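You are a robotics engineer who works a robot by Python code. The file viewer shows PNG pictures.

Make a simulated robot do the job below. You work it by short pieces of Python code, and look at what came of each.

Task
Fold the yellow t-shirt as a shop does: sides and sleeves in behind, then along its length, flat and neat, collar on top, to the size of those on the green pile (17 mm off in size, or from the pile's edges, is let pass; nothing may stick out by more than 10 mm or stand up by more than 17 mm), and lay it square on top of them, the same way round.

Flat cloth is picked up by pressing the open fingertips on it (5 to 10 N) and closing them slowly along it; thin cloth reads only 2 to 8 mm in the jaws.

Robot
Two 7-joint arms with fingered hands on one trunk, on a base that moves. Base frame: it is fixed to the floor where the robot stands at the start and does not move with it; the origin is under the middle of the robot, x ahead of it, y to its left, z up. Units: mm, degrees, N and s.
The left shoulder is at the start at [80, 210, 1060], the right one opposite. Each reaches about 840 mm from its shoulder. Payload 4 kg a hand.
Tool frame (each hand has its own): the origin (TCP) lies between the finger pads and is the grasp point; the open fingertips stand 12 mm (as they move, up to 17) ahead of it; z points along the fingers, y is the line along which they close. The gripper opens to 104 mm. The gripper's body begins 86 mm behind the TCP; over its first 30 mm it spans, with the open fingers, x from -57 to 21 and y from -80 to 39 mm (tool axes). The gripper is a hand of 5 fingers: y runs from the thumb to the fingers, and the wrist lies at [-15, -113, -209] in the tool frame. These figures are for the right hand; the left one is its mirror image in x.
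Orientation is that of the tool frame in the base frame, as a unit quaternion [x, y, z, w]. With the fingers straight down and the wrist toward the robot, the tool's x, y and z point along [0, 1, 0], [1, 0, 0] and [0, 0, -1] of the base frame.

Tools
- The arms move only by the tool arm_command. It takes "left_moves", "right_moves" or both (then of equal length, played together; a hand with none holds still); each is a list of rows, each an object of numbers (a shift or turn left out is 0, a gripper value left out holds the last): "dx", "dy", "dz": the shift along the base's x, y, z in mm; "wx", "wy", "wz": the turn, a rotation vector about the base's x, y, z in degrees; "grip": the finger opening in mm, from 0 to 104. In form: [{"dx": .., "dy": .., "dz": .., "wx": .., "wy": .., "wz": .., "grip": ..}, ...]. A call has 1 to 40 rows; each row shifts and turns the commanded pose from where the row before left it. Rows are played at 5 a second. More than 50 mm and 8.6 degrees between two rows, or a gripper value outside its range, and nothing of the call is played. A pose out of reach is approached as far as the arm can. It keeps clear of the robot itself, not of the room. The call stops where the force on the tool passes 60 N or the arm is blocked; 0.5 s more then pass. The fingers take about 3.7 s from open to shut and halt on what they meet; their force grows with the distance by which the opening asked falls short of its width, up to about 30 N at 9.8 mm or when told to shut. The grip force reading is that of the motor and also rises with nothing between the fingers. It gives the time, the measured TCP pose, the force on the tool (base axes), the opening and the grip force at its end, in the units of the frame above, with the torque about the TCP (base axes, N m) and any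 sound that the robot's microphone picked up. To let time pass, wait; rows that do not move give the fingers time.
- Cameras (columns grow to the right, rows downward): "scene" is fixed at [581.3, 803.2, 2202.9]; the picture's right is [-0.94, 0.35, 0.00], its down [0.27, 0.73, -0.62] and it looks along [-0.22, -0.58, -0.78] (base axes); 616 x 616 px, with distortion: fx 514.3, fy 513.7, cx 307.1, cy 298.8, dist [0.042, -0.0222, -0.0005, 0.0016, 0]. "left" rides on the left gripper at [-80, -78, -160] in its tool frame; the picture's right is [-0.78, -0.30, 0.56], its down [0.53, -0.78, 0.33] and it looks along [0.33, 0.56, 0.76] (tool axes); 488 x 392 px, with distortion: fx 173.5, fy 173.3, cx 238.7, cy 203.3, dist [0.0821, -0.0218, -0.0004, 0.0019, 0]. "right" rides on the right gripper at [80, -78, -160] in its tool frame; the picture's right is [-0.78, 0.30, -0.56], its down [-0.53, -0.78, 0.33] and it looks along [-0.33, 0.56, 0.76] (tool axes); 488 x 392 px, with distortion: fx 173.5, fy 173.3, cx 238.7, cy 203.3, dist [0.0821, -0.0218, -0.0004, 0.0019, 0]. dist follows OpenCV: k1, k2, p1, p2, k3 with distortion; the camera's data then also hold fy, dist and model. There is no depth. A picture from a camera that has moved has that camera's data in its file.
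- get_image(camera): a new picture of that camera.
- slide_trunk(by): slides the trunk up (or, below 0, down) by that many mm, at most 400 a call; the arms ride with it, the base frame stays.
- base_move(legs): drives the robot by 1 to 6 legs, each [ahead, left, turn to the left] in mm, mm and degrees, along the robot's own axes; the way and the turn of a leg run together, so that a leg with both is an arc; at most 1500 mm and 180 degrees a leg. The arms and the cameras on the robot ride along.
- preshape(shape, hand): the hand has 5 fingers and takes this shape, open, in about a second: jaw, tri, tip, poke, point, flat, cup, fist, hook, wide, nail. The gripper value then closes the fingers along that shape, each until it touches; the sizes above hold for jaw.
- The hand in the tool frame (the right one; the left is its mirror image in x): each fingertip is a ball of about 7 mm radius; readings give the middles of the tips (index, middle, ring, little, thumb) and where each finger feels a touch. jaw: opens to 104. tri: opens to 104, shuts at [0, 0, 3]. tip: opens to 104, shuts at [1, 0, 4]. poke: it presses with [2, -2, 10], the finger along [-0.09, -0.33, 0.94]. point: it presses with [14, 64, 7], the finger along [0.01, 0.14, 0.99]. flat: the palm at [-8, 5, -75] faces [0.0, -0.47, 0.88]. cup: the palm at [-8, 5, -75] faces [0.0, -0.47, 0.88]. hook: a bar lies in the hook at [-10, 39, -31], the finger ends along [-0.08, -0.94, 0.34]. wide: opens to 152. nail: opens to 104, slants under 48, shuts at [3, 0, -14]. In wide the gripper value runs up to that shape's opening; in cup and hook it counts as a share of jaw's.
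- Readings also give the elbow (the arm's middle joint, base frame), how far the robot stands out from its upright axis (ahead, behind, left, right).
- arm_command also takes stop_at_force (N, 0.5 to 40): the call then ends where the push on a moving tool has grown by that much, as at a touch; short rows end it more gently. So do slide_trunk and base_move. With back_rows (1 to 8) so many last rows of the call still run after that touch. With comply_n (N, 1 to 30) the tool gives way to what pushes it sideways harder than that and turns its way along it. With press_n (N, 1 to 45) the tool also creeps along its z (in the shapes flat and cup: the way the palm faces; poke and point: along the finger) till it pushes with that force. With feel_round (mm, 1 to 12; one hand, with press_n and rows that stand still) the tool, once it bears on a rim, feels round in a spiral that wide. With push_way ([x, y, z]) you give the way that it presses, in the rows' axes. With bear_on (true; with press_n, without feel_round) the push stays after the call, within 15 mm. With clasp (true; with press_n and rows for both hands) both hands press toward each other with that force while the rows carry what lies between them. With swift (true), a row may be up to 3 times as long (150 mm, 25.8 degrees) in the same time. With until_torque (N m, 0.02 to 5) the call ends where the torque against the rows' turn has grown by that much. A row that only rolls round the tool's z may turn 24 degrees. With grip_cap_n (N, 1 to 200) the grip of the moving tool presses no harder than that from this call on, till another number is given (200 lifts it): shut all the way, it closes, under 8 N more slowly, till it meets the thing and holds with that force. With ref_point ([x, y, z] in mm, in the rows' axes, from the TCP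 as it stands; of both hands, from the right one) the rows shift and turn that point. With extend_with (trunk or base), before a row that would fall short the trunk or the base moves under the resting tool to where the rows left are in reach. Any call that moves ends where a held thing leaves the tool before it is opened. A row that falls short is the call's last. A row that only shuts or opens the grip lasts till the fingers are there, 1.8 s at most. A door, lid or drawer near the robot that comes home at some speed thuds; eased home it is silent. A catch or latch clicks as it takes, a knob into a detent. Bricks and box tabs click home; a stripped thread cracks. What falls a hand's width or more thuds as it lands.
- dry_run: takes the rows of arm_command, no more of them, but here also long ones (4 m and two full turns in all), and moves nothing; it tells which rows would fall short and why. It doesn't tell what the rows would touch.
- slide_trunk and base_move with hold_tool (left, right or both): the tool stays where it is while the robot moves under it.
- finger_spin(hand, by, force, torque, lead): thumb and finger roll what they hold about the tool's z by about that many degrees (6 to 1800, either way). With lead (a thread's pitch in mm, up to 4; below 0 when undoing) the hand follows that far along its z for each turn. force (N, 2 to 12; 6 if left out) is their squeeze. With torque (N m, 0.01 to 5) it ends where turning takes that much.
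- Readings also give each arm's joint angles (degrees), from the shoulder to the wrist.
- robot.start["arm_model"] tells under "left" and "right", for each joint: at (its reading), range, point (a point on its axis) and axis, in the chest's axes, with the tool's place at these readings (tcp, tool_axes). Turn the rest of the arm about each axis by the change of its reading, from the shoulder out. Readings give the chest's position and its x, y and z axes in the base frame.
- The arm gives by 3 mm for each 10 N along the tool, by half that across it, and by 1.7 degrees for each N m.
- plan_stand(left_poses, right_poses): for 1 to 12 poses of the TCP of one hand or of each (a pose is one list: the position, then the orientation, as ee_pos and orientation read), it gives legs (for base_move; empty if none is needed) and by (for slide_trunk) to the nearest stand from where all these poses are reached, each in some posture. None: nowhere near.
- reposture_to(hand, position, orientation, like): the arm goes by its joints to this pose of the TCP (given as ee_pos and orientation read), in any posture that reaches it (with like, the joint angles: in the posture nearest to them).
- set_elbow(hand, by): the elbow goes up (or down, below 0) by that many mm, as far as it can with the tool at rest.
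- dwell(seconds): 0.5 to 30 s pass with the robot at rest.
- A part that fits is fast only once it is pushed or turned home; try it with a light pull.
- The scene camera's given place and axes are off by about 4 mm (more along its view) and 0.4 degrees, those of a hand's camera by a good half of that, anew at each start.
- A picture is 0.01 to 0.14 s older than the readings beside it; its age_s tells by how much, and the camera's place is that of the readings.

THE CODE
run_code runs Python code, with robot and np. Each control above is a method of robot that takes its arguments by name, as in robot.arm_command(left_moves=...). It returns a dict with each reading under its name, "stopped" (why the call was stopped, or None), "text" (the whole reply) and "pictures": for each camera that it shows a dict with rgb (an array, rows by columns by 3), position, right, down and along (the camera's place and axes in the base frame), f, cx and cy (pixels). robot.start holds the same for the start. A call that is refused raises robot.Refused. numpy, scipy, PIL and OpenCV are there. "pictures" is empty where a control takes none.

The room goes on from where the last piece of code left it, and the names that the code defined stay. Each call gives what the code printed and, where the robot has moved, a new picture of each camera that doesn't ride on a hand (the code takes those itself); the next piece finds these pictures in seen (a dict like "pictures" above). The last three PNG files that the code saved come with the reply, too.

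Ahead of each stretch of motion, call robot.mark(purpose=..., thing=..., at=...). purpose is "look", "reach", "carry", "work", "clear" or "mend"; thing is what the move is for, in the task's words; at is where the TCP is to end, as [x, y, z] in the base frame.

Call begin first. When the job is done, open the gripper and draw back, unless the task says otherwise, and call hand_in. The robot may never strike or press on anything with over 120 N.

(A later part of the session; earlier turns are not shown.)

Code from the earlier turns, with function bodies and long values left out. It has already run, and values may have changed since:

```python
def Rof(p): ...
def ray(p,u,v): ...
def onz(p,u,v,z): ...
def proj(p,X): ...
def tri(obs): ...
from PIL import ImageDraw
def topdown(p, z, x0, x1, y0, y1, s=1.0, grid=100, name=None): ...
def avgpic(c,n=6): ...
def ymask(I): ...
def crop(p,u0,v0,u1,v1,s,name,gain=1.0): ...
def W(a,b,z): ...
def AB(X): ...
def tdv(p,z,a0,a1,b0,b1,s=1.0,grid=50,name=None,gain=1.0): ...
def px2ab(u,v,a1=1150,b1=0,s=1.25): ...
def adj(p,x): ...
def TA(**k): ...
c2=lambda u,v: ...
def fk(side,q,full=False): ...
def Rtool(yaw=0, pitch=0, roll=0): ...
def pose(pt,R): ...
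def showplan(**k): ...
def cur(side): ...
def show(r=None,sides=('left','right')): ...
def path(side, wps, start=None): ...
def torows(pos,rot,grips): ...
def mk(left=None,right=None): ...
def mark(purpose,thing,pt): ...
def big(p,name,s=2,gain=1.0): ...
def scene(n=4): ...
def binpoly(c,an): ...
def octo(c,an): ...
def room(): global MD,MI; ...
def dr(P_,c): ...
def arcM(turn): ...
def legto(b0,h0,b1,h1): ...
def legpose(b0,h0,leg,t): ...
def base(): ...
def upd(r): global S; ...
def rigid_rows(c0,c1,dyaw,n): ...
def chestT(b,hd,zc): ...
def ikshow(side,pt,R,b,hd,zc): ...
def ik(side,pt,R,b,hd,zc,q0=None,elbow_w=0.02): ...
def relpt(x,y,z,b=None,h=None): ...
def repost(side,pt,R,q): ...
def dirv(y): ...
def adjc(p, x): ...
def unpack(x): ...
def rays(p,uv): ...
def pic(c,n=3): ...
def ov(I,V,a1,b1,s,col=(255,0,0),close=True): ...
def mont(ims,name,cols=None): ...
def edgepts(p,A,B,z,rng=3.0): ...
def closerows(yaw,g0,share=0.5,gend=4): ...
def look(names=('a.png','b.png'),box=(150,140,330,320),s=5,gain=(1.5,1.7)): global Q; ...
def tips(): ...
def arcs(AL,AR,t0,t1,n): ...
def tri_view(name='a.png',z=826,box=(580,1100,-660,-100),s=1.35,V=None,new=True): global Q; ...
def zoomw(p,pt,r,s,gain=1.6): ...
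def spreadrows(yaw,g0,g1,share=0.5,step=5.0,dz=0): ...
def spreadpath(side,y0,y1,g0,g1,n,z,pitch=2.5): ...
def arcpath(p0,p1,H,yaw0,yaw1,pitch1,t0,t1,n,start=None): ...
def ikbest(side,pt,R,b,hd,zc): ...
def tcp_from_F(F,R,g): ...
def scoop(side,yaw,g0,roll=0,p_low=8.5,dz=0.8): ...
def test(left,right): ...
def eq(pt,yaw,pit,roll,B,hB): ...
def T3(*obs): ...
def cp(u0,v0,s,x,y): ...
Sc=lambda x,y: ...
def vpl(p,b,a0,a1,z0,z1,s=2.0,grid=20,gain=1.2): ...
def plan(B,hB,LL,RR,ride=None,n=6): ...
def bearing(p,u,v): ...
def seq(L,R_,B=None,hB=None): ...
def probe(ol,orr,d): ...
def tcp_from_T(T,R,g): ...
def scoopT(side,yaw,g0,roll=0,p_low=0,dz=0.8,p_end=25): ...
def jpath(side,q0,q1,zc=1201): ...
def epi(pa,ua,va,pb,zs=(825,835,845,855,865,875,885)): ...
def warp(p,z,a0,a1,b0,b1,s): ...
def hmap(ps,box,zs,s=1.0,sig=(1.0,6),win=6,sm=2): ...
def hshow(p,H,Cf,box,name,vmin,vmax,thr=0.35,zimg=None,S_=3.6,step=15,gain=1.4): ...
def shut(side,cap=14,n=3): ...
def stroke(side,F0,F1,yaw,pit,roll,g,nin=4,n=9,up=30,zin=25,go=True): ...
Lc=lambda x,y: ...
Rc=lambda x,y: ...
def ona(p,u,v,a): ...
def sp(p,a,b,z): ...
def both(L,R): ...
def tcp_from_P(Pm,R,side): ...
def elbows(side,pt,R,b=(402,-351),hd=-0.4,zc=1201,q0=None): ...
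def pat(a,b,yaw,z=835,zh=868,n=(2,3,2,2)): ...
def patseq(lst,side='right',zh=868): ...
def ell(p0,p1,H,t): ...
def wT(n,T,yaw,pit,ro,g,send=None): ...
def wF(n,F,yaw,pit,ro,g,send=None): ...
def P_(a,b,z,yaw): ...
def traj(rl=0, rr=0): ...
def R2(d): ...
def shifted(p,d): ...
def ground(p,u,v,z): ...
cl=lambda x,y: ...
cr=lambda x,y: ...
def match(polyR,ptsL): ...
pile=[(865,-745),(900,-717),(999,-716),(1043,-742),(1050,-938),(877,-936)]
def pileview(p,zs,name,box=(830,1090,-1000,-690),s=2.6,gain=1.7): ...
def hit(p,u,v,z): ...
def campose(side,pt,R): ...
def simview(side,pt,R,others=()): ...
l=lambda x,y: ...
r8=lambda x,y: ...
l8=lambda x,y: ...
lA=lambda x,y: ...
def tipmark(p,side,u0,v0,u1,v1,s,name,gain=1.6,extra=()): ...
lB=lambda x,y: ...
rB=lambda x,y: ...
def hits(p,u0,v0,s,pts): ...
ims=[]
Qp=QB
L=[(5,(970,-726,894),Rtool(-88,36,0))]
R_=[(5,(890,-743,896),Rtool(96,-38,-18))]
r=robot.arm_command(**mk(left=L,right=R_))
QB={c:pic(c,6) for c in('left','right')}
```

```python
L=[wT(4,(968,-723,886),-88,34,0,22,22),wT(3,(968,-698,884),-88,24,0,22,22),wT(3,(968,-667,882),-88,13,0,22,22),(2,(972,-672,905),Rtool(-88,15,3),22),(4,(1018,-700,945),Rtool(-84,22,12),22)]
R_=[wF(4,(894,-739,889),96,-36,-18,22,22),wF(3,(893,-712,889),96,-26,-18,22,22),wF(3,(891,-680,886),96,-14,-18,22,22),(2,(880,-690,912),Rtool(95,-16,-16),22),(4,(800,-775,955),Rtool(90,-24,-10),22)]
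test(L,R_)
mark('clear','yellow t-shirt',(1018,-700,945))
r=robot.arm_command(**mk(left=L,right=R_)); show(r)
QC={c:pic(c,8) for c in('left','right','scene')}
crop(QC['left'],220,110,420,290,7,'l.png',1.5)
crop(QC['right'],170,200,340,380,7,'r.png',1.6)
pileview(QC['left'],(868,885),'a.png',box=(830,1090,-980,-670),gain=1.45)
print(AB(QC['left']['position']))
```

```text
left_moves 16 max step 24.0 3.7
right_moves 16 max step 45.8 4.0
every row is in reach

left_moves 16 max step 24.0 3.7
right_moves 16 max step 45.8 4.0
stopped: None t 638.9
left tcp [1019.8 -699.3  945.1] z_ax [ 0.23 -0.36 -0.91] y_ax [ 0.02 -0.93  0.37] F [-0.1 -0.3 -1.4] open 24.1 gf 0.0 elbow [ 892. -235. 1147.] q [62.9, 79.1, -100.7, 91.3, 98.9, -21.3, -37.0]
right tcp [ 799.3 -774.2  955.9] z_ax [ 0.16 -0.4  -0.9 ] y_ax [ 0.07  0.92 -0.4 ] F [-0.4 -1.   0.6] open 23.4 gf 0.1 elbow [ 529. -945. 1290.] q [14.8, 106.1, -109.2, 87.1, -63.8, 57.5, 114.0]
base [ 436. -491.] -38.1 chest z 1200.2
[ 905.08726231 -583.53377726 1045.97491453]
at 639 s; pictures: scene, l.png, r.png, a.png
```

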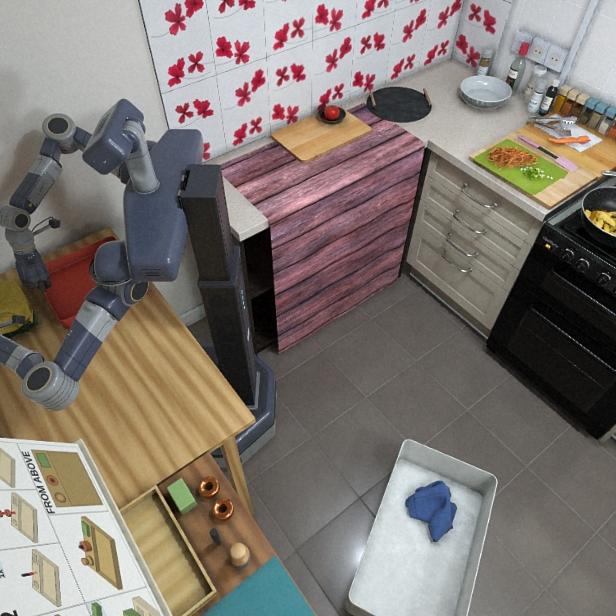

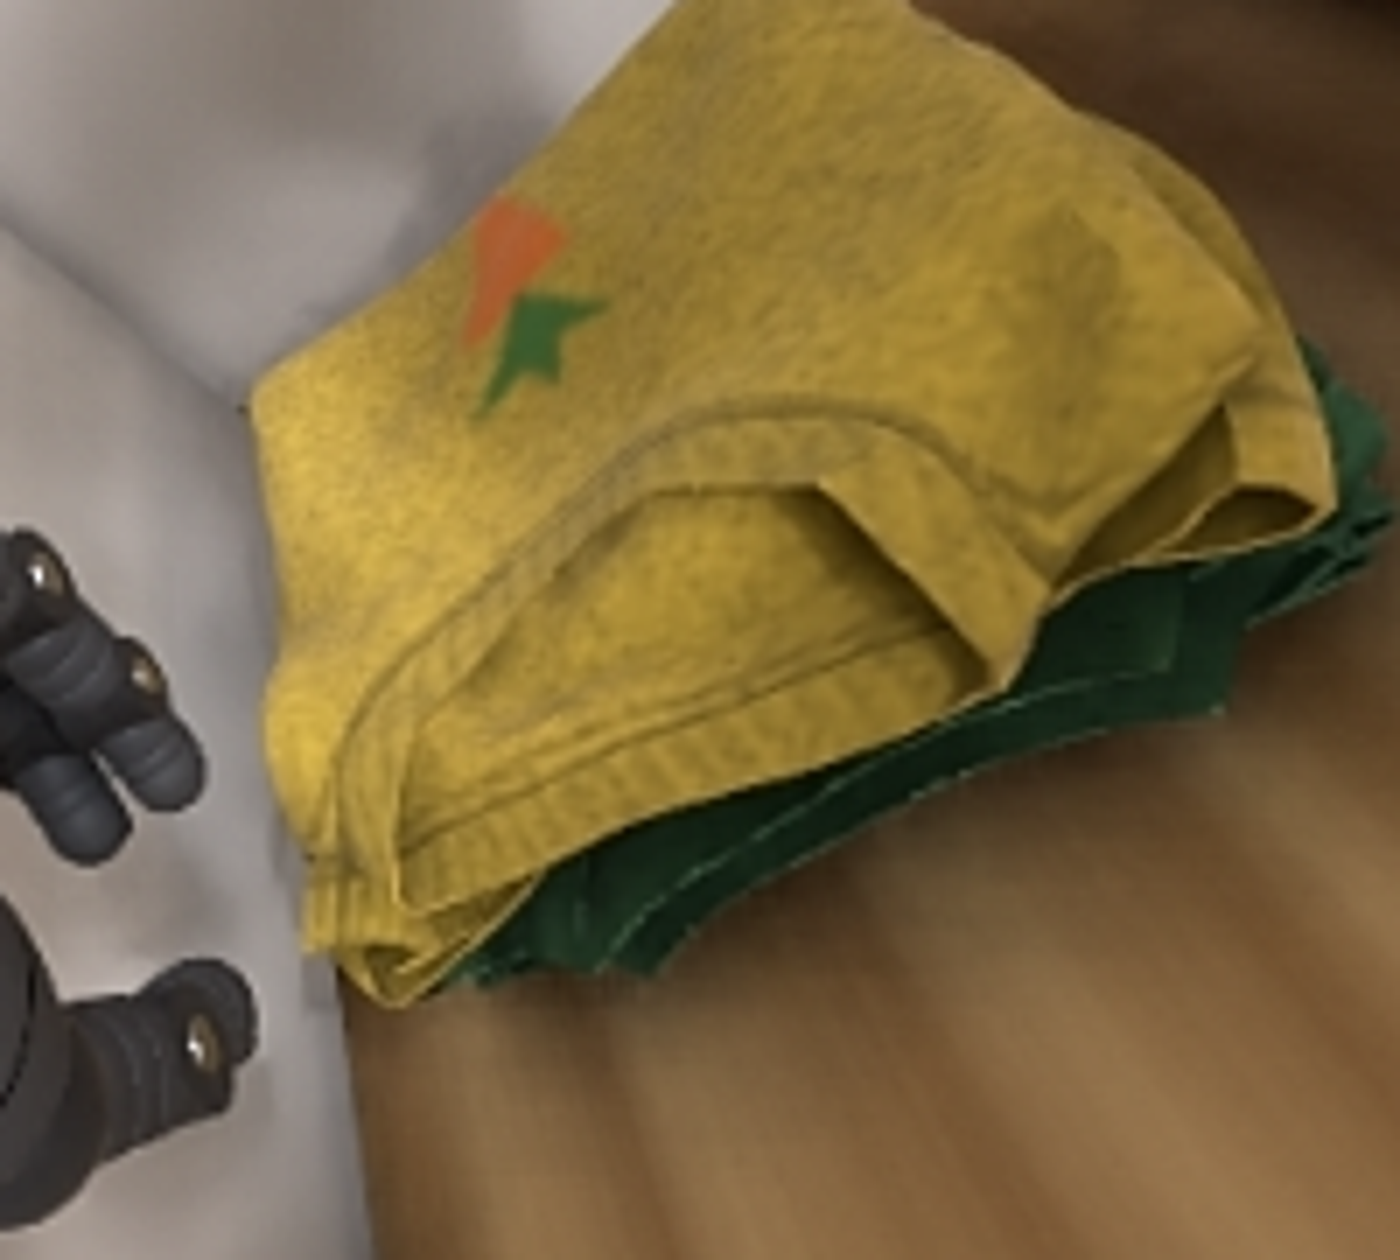

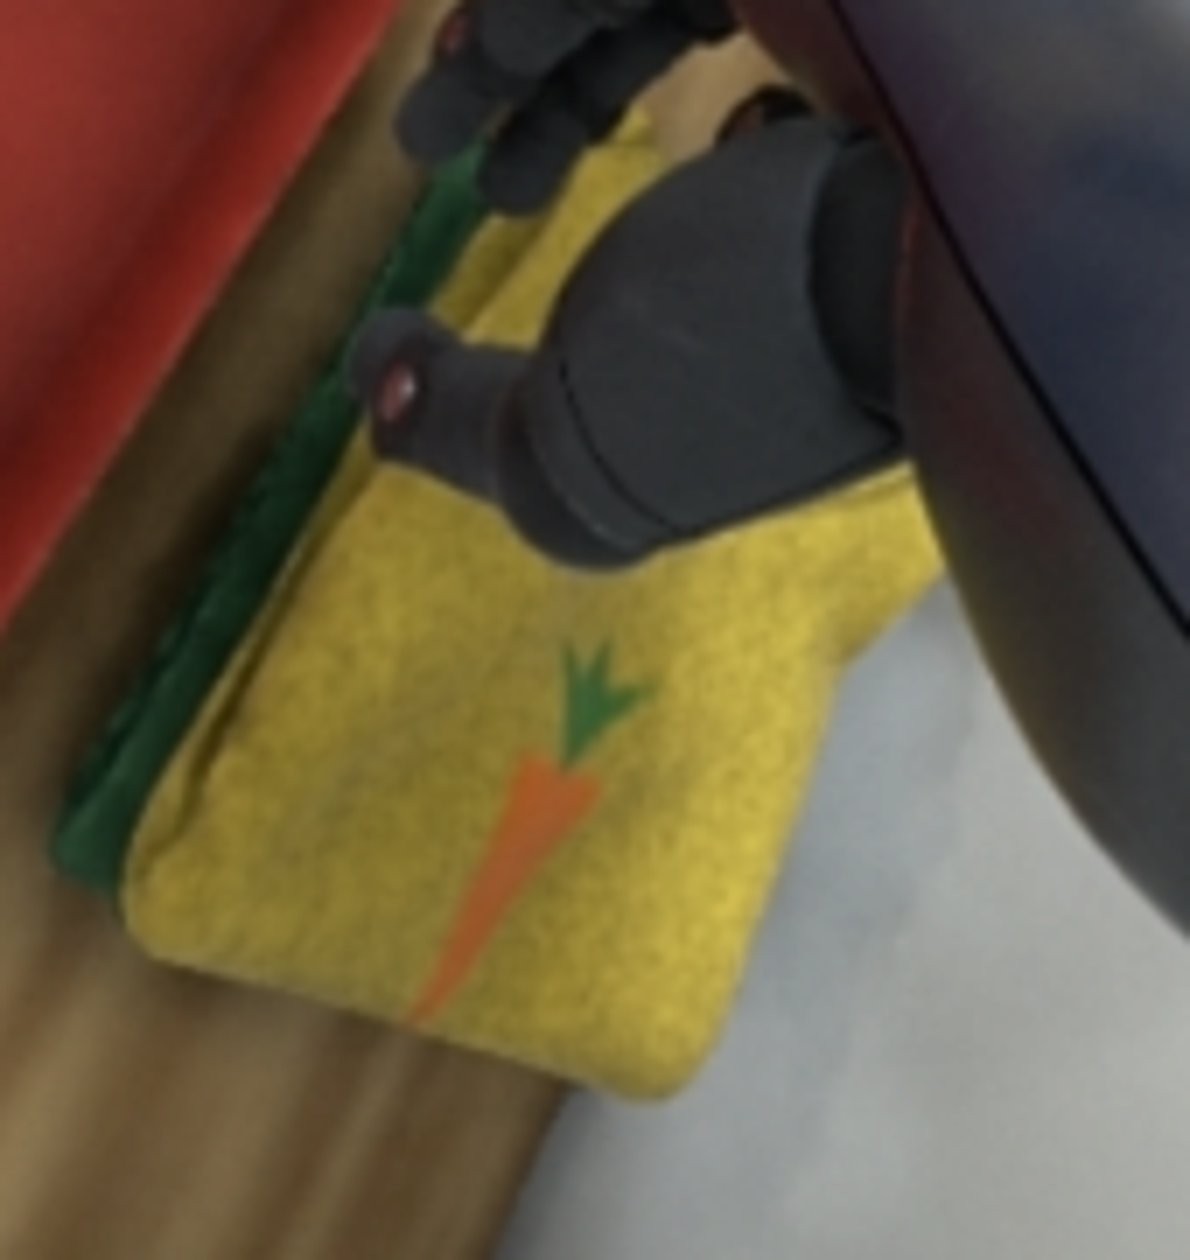

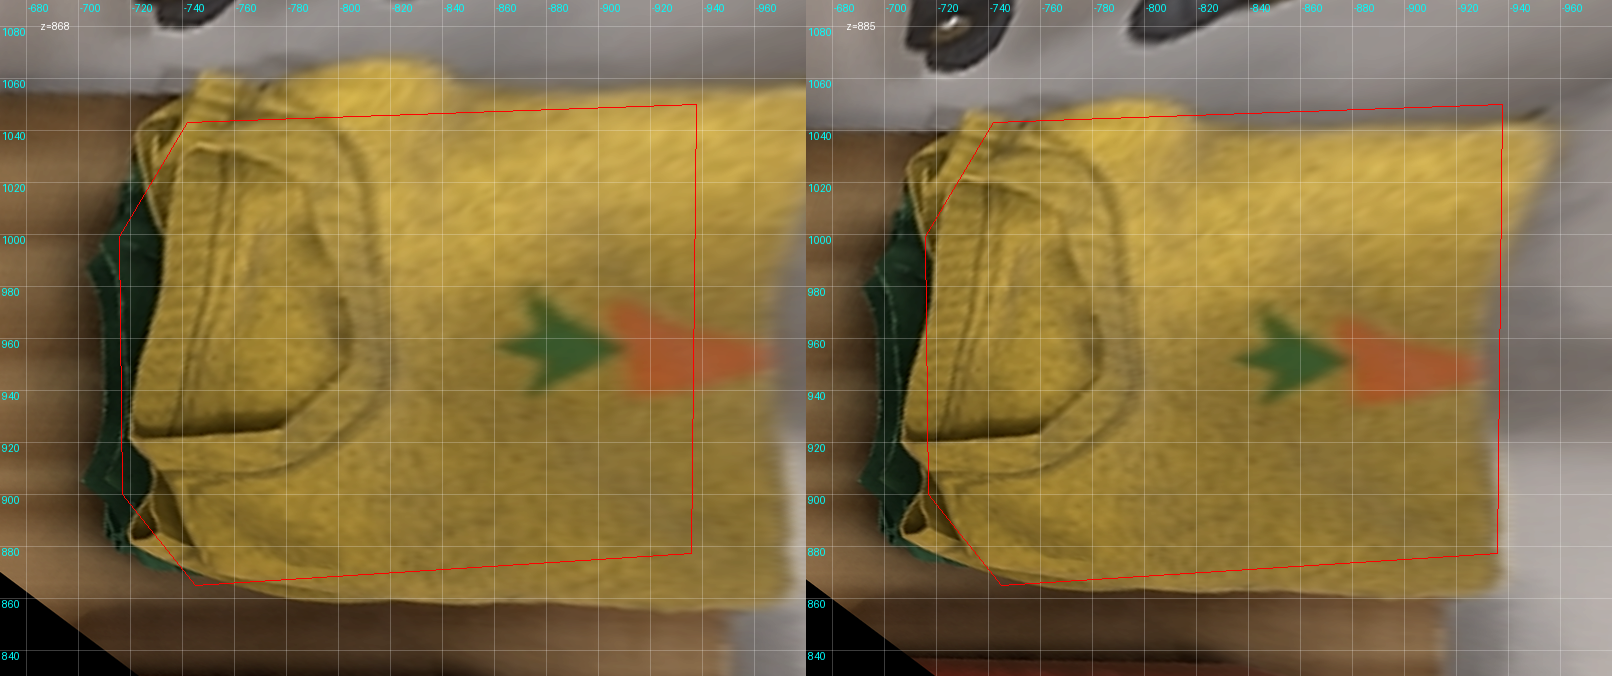

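```python
L=[(4,(1026,-684,908),Rtool(-85,35,15),30)]
test(L,None)
mark('reach','yellow t-shirt',(1026,-684,908))
r=robot.arm_command(**mk(left=L)); show(r,('left',))
QD={c:pic(c,8) for c in('left',)}
tipmark(QD['left'],'left',205,125,385,275,8,'l.png',1.55)
print(AB(QD['left']['position']))
box=(850,1075,-960,-690)
H,Cf=hmap([QD['left'],QC['left']],box,np.arange(850,915,1.0),win=4)
hshow(QC['left'],H,Cf,box,'a.png',855,910,zimg=884,S_=3.2,step=15)
```

```text
left_moves 4 max step 12.1 3.4
every row is in reach

left_moves 4 max step 12.1 3.4
stopped: None t 640.2
left tcp [1025.4 -684.1  908.1] z_ax [ 0.27 -0.55 -0.79] y_ax [-0.07 -0.83  0.55] F [-0.9 -1.6 -0.2] open 31.3 gf 0.0 elbow [ 817. -227. 1017.] q [72.2, 52.3, -89.3, 85.5, 111.3, -31.2, -79.9]
base [ 436. -491.] -38.1 chest z 1200.2
[ 912.19048289 -543.86325748  973.01254125]
at 640 s; pictures: scene, l.png, a.png
```

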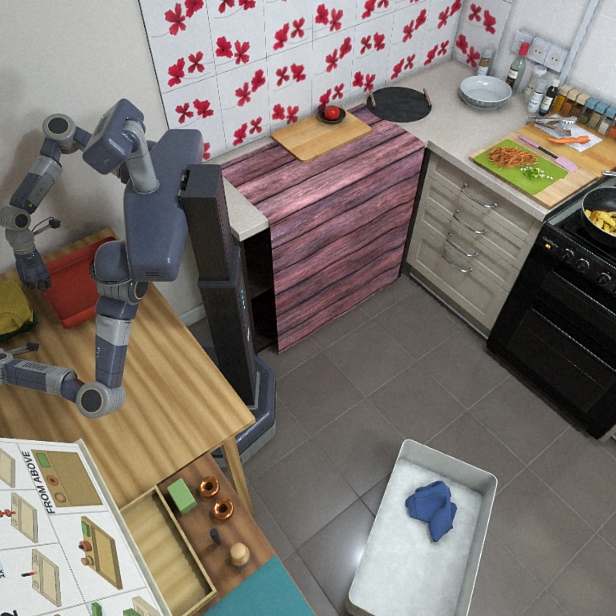

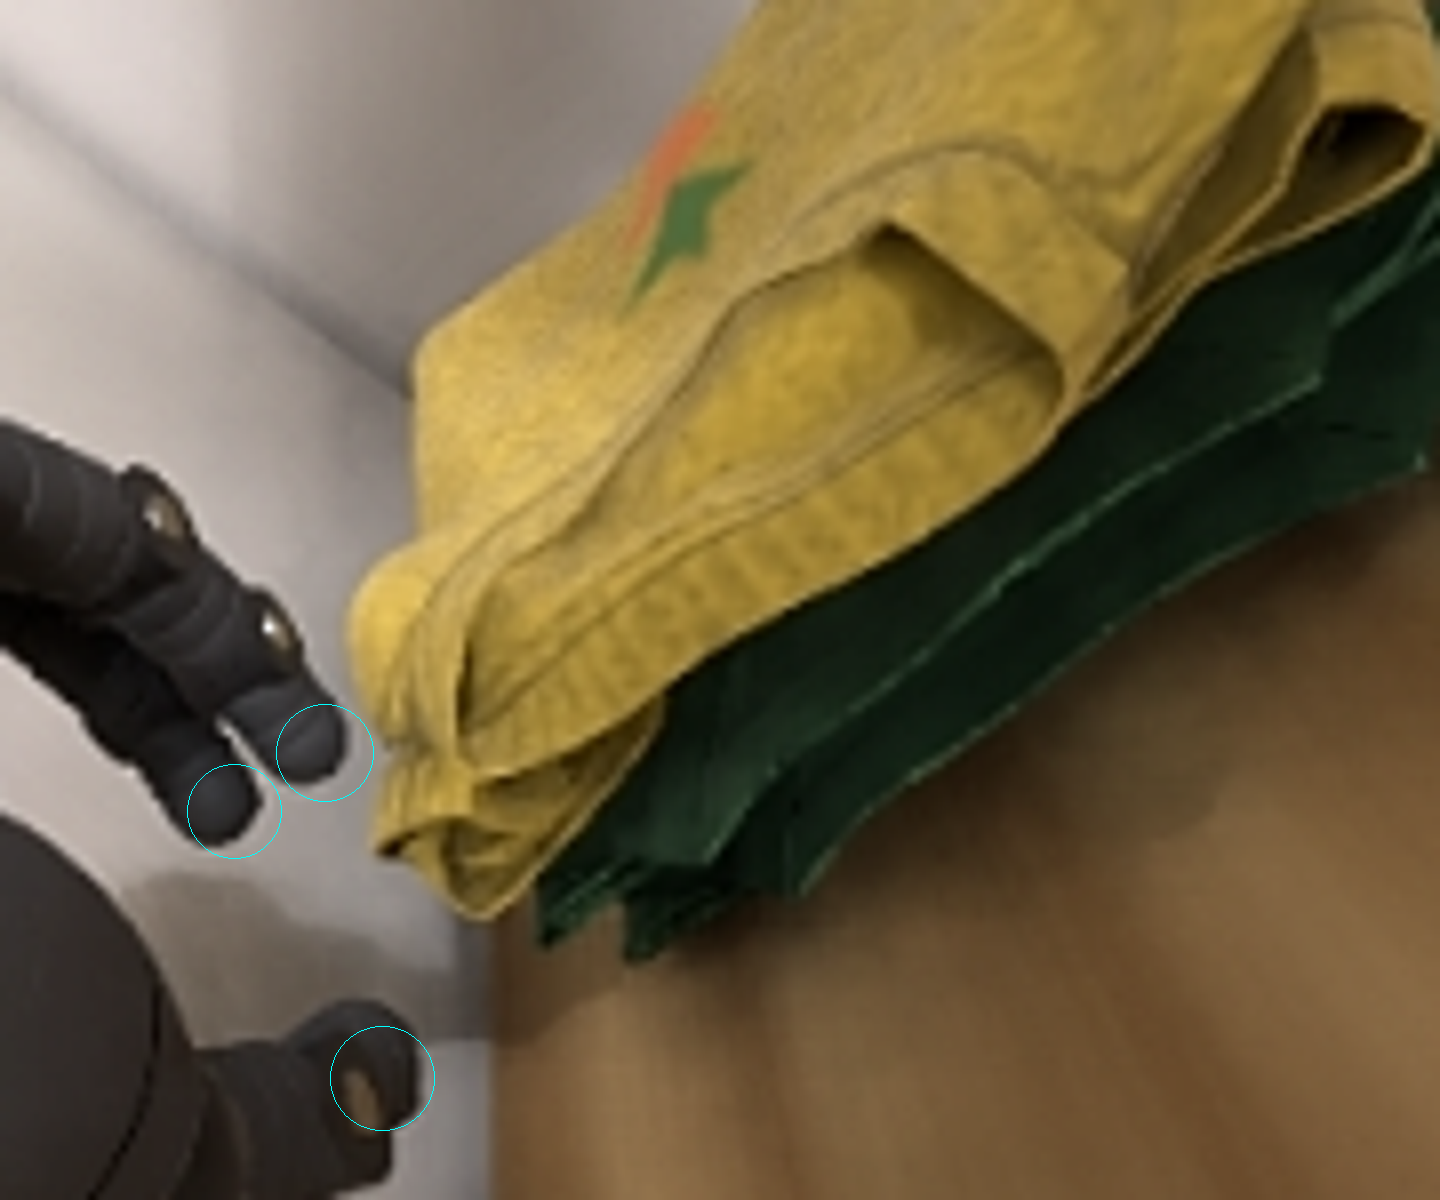

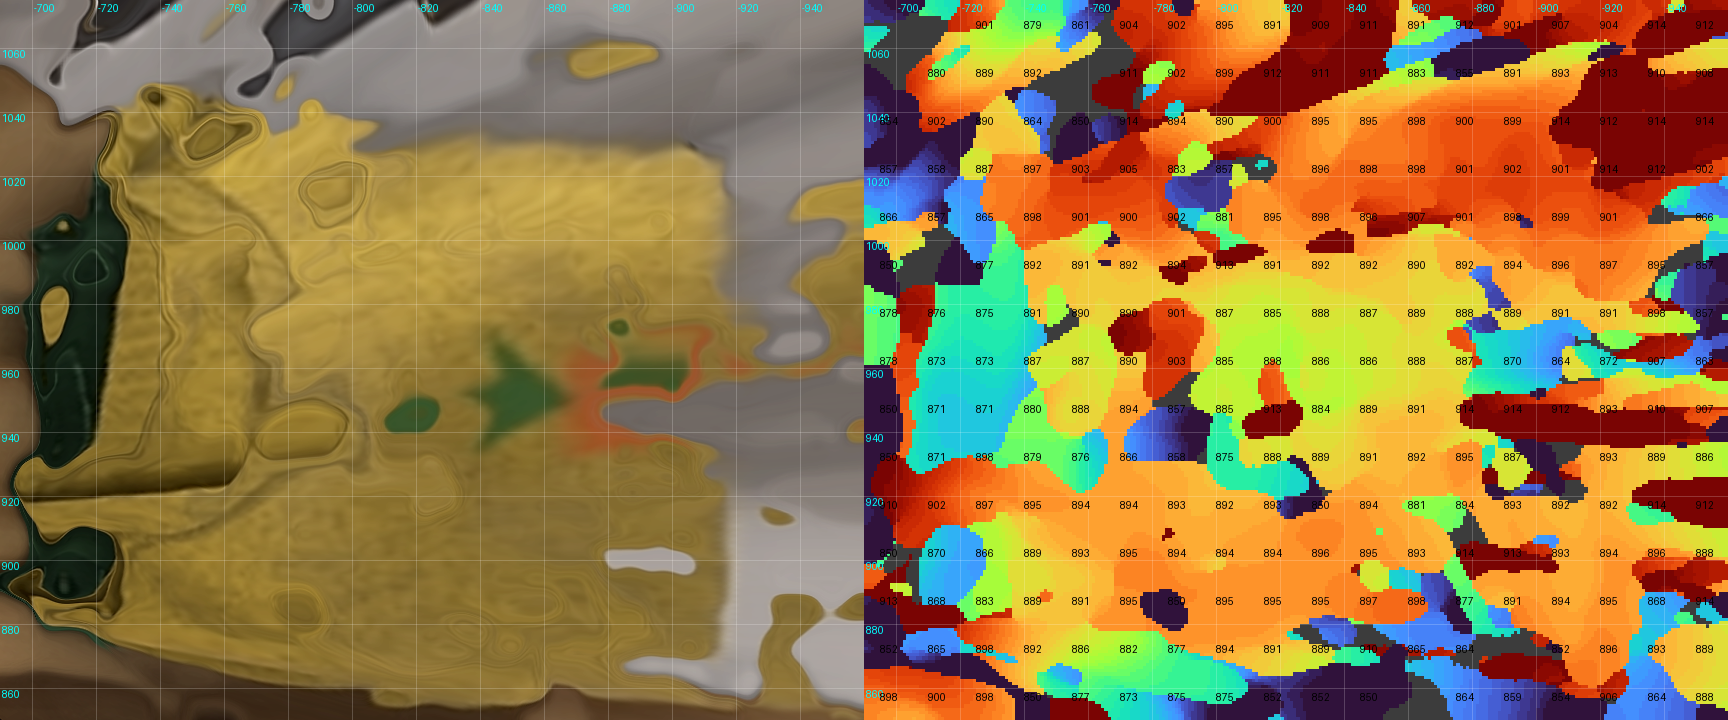

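```python
lC=lambda x,y:(QC['left'],*cp(220,110,7,x,y)); lD=lambda x,y:(QD['left'],*cp(205,125,8,x,y))
F=dict(fartip=(lC(405,905),lD(462,770)),farhem=(lC(392,1005),lD(482,918)),farflap=(lC(308,950),lD(380,855)),farshoulder=(lC(305,858),lD(388,745)),hump=(lC(268,700),lD(352,605)),
 neartip=(lC(992,685),lD(1062,410)),nearhem=(lC(1335,505),lD(1430,140)),nearsh=(lC(1255,350),lD(1305,20)),farfold=(lC(255,385),lD(420,340)),kink=(lC(820,482),lD(888,220)),leafF=(lC(475,418),lD(628,303)),leafN=(lC(612,300),lD(752,162)),
 gtipF=(lC(600,972),lD(708,865)),gtipN=(lC(1170,668),lD(1318,378)),hemside=(lC(530,882),lD(660,700)))
for nm,o in F.items(): print(nm,T3(*o))
tipmark(QD['left'],'left',238,185,298,250,20,'l.png',1.7)
tipmark(QC['left'],'left',250,195,305,260,20,'l0.png',1.6)
```

```text
fartip (array([1017., -724.,  890.]), [0.3, 0.3])
farhem (array([1040., -724.,  867.]), [0.6, 0.6])
farflap (array([1046., -732.,  885.]), [0.1, 0.1])
farshoulder (array([1036., -746.,  893.]), [0.8, 0.8])
hump (array([1032., -780.,  905.]), [1.3, 1.3])
neartip (array([ 923., -716.,  874.]), [1.0, 1.0])
nearhem (array([ 882., -720.,  869.]), [0.8, 0.8])
nearsh (array([ 877., -738.,  880.]), [2.3, 2.3])
farfold (array([1023., -912.,  904.]), [0.1, 0.1])
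kink (array([ 921., -748.,  895.]), [0.2, 0.2])
leafF (array([ 970., -841.,  888.]), [1.2, 1.2])
leafN (array([ 933., -839.,  889.]), [0.2, 0.2])
gtipF (array([1004., -720.,  851.]), [0.2, 0.2])
gtipN (array([ 905., -720.,  854.]), [0.3, 0.3])
hemside (array([ 993., -725.,  877.]), [4.7, 4.7])
at 640 s; pictures: l.png, l0.png
```

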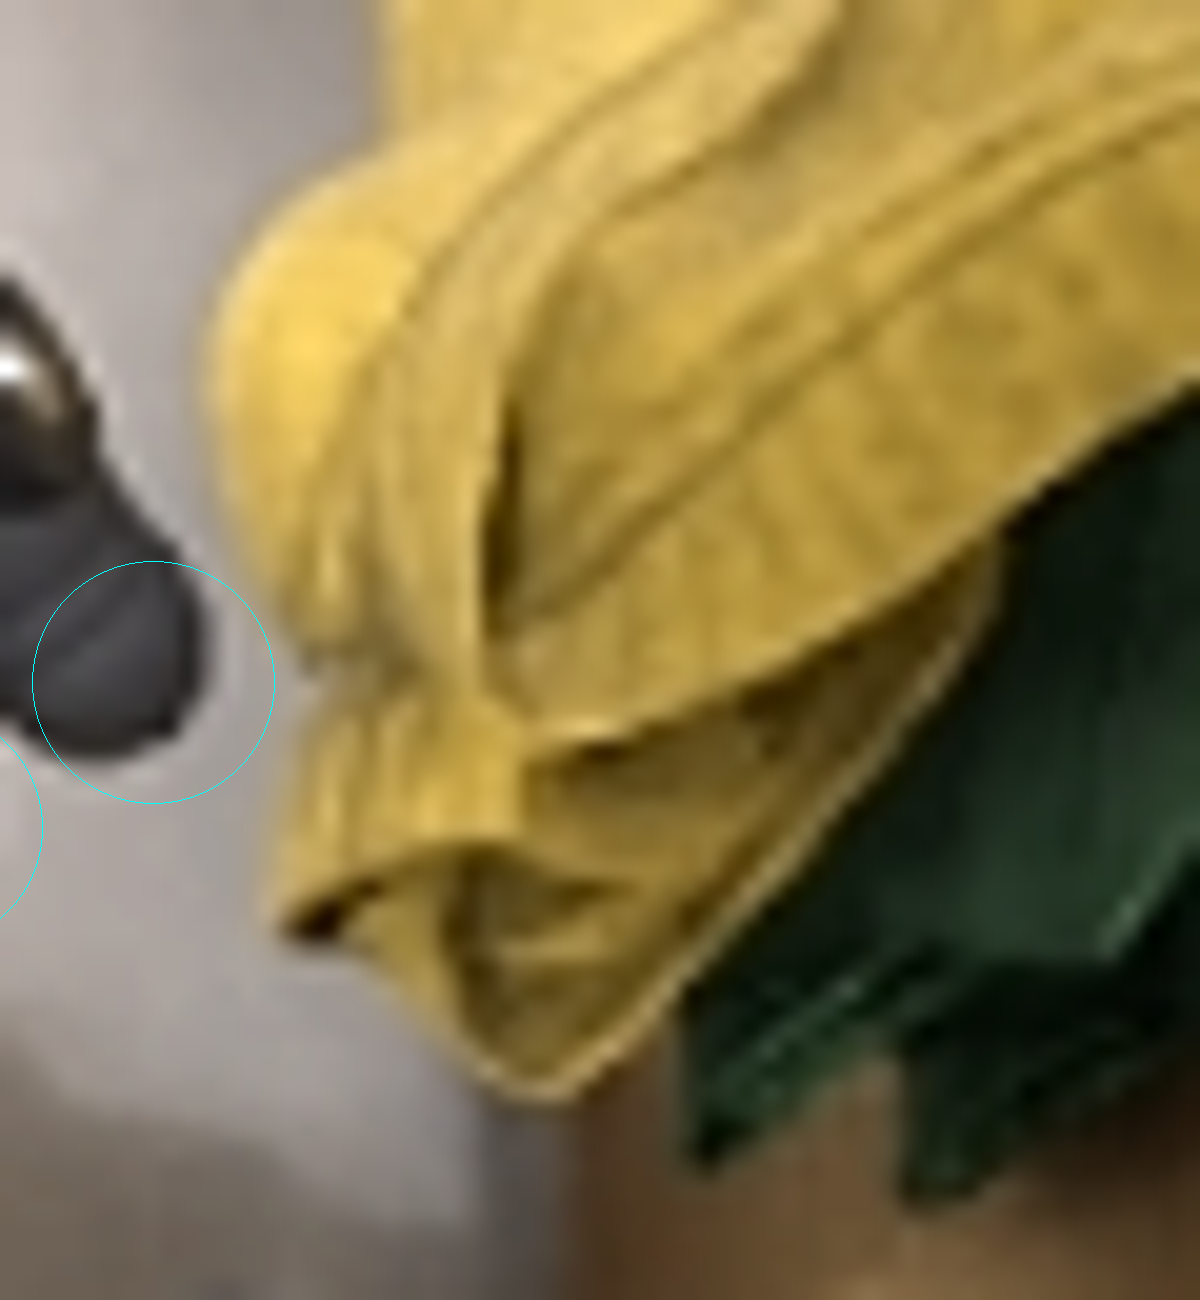

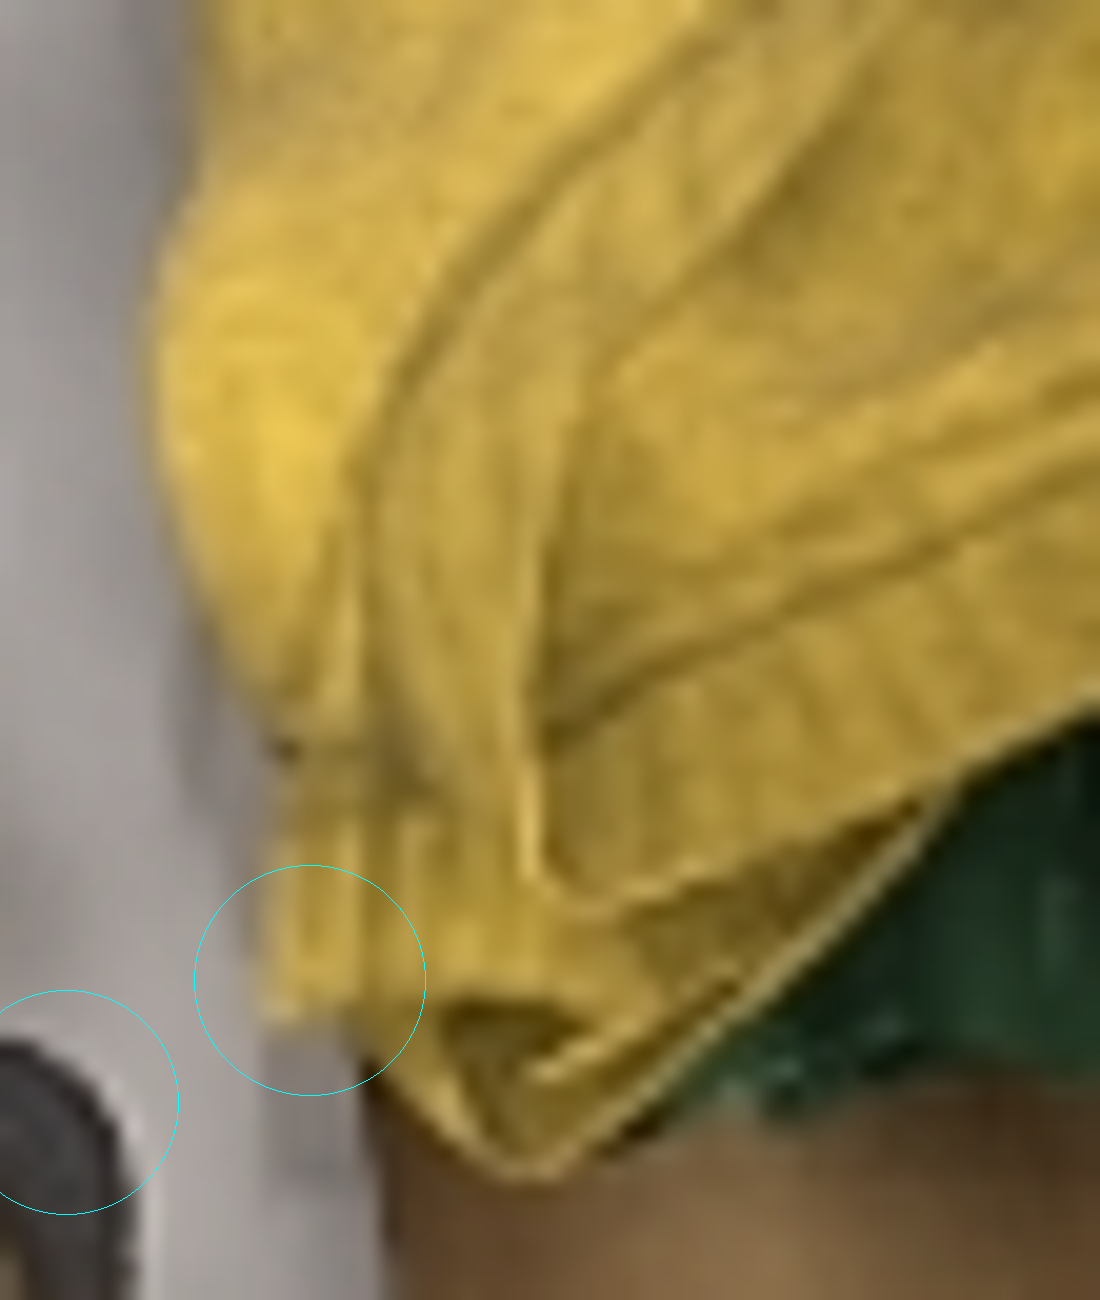

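```python
Lr=(-85,40,15)
L=[wT(3,(1031,-724,903),*Lr,46,46),wT(3,(1032,-727,873),*Lr,46,46),wT(3,(1032,-742,873.5),*Lr,46,46),wT(3,(1032,-757,876),*Lr,46,46)]
print([w[1].round() for w in L]); test(L,None)
r=robot.arm_command(**mk(left=L[:2])); show(r,('left',))
QE={c:pic(c,6) for c in('left',)}
tipmark(QE['left'],'left',195,160,335,300,9,'l.png',1.6)
```

```text
[array([1027., -746.,  923.]), array([1028., -749.,  893.]), array([1028., -764.,  894.]), array([1028., -779.,  896.])]
left_moves 12 max step 30.8 1.8
every row is in reach

left_moves 6 max step 30.8 1.8
stopped: None t 641.8
left tcp [1028.6 -749.1  893.9] z_ax [ 0.25 -0.63 -0.74] y_ax [-0.1  -0.78  0.62] F [ 0.6 -0.7  0.1] open 45.4 gf 0.0 elbow [ 822. -285.  986.] q [58.4, 45.2, -79.1, 74.6, 116.0, -31.4, -91.7]
base [ 436. -491.] -38.1 chest z 1200.0
at 642 s; pictures: scene, l.png
```

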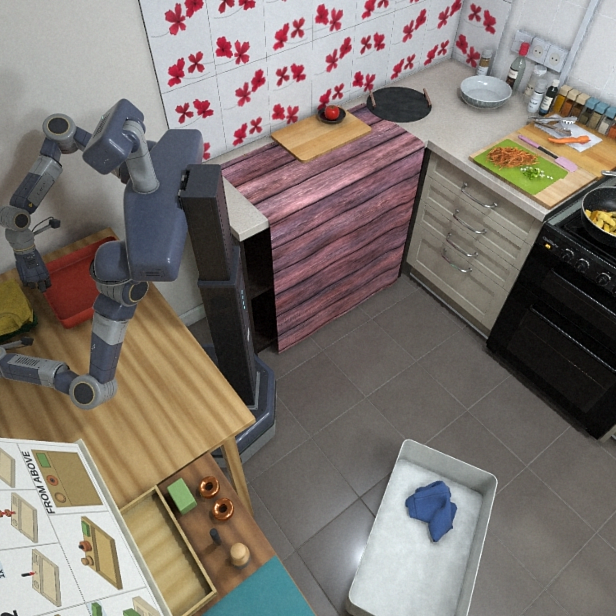

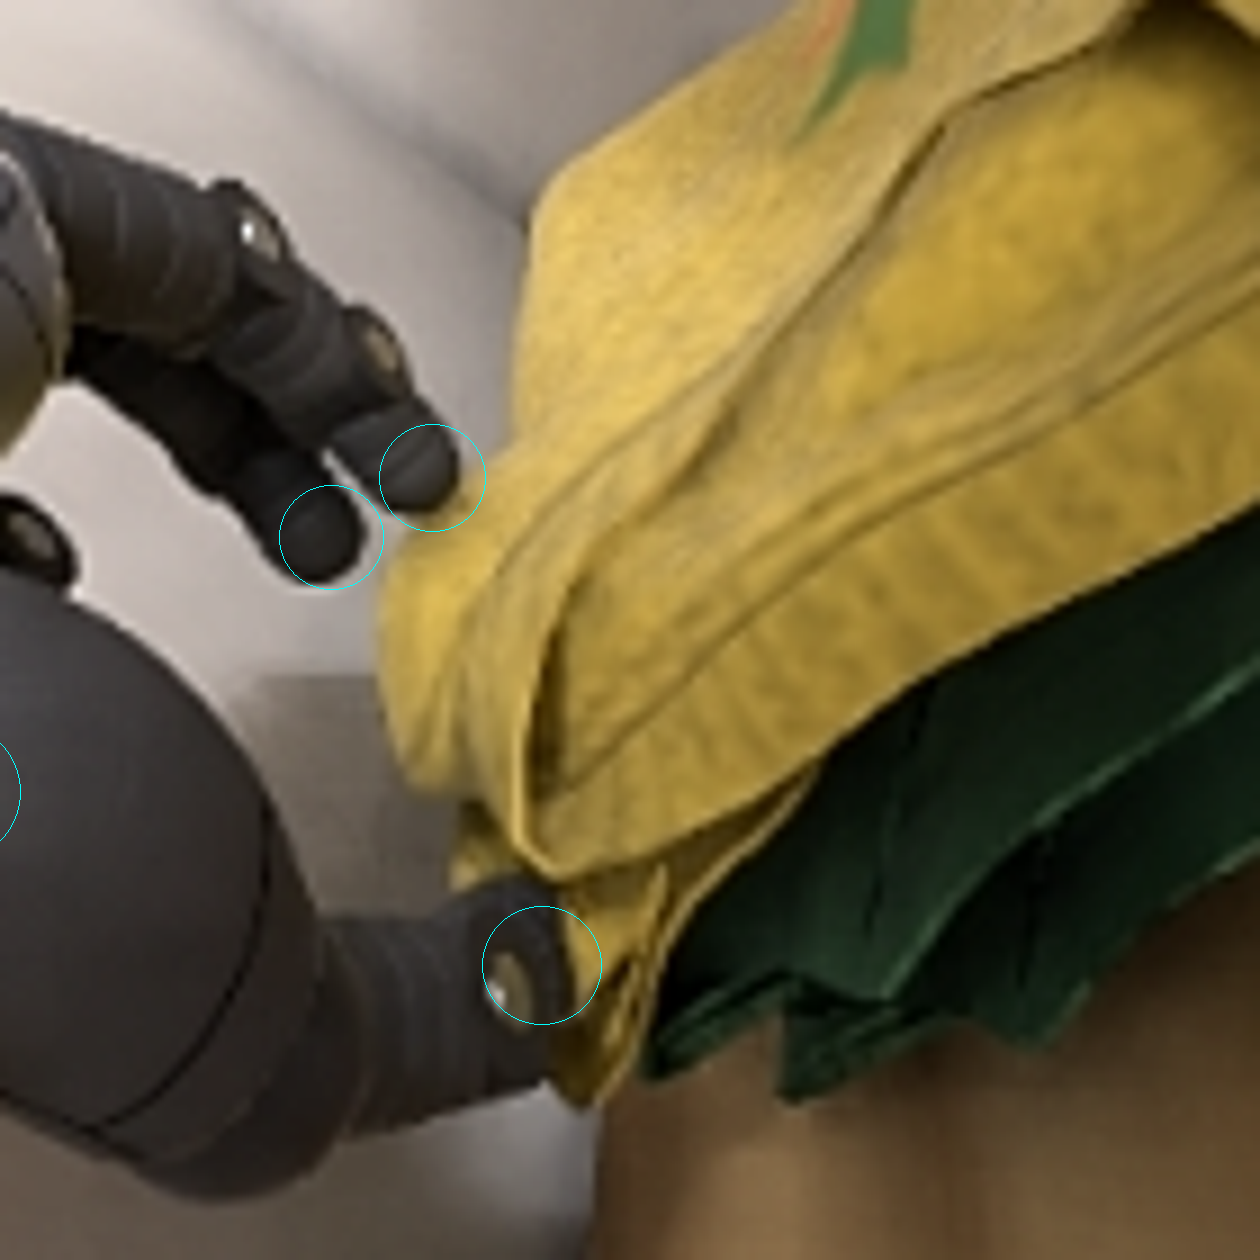

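```python
L=[wT(3,(1033,-742,872),*Lr,46,46),wT(3,(1032,-757,875),*Lr,46,46)]
r=robot.arm_command(**mk(left=L)); show(r,('left',))
QE={c:pic(c,6) for c in('left',)}
tipmark(QE['left'],'left',195,160,335,300,9,'l.png',1.7)
```

```text
left_moves 6 max step 5.3 0.1
stopped: None t 643.5
left tcp [1028.5 -779.3  895.2] z_ax [ 0.25 -0.62 -0.74] y_ax [-0.1  -0.78  0.62] F [ 0.8 -0.5  2.2] open 47.5 gf 0.0 elbow [ 840. -303.  995.] q [52.2, 47.7, -79.0, 71.7, 118.2, -27.5, -91.2]
base [ 436. -491.] -38.1 chest z 1199.5
at 644 s; pictures: scene, l.png
```

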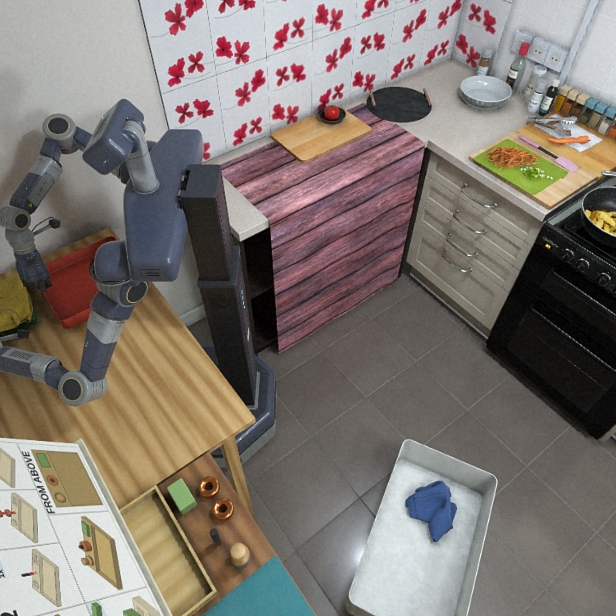

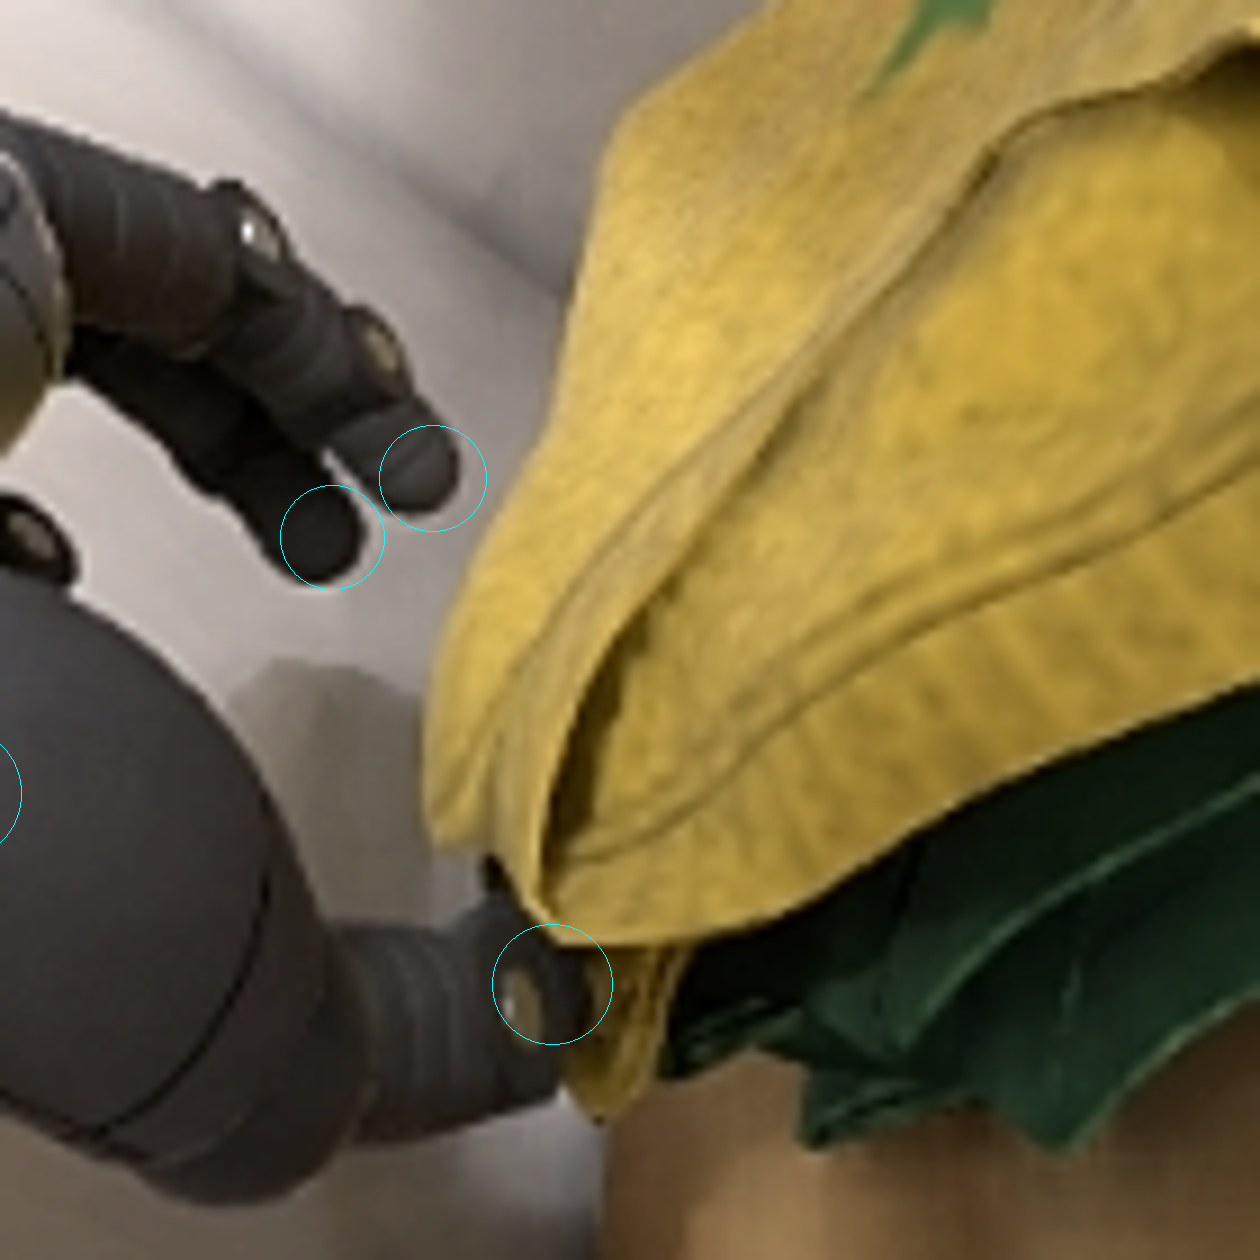

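```python
L=[wT(4,(1032,-756,895),-85,38,15,46,46),wT(2,(1032,-756,896),-85,37,15,35,35),wT(2,(1032,-756,896),-85,36,15,24,24),wT(2,(1032,-756,896),-85,36,15,13,13),wT(2,(1032,-756,896),-85,36,15,3,0)]
mark('work','yellow t-shirt',L[-1][1])
k=mk(left=L); k['left_moves']+=[{}]*3
r=robot.arm_command(**k,grip_cap_n=14); show(r,('left',)); tips()
QE={c:pic(c,6) for c in('left','right')}
tipmark(QE['left'],'left',195,140,375,310,7,'l.png',1.7)
crop(QE['right'],170,200,340,380,7,'r.png',1.6)
```

```text
left_moves 12 max step 8.1 0.5
stopped: None t 647.0
left tcp [1030.5 -762.6  902.4] z_ax [ 0.26 -0.57 -0.78] y_ax [-0.08 -0.82  0.57] F [-0.8 -2.4  0.2] open 0.0 gf 13.8 elbow [ 853. -284. 1018.] q [55.9, 53.0, -85.1, 76.1, 113.2, -24.6, -80.0]
base [ 436. -491.] -38.1 chest z 1199.6
left [[-9.0, 1.6, 4.0], [7.7, 2.3, 5.2], [24.5, -6.9, -55.2], [35.1, -7.8, -61.6], [0.5, -5.9, 3.9]] None
right [[8.7, 17.9, 3.6], [-8.6, 17.9, 4.0], [-25.1, -7.1, -55.2], [-37.2, -7.8, -62.6], [-0.4, -18.3, 2.7]] None
at 647 s; pictures: scene, l.png, r.png
```

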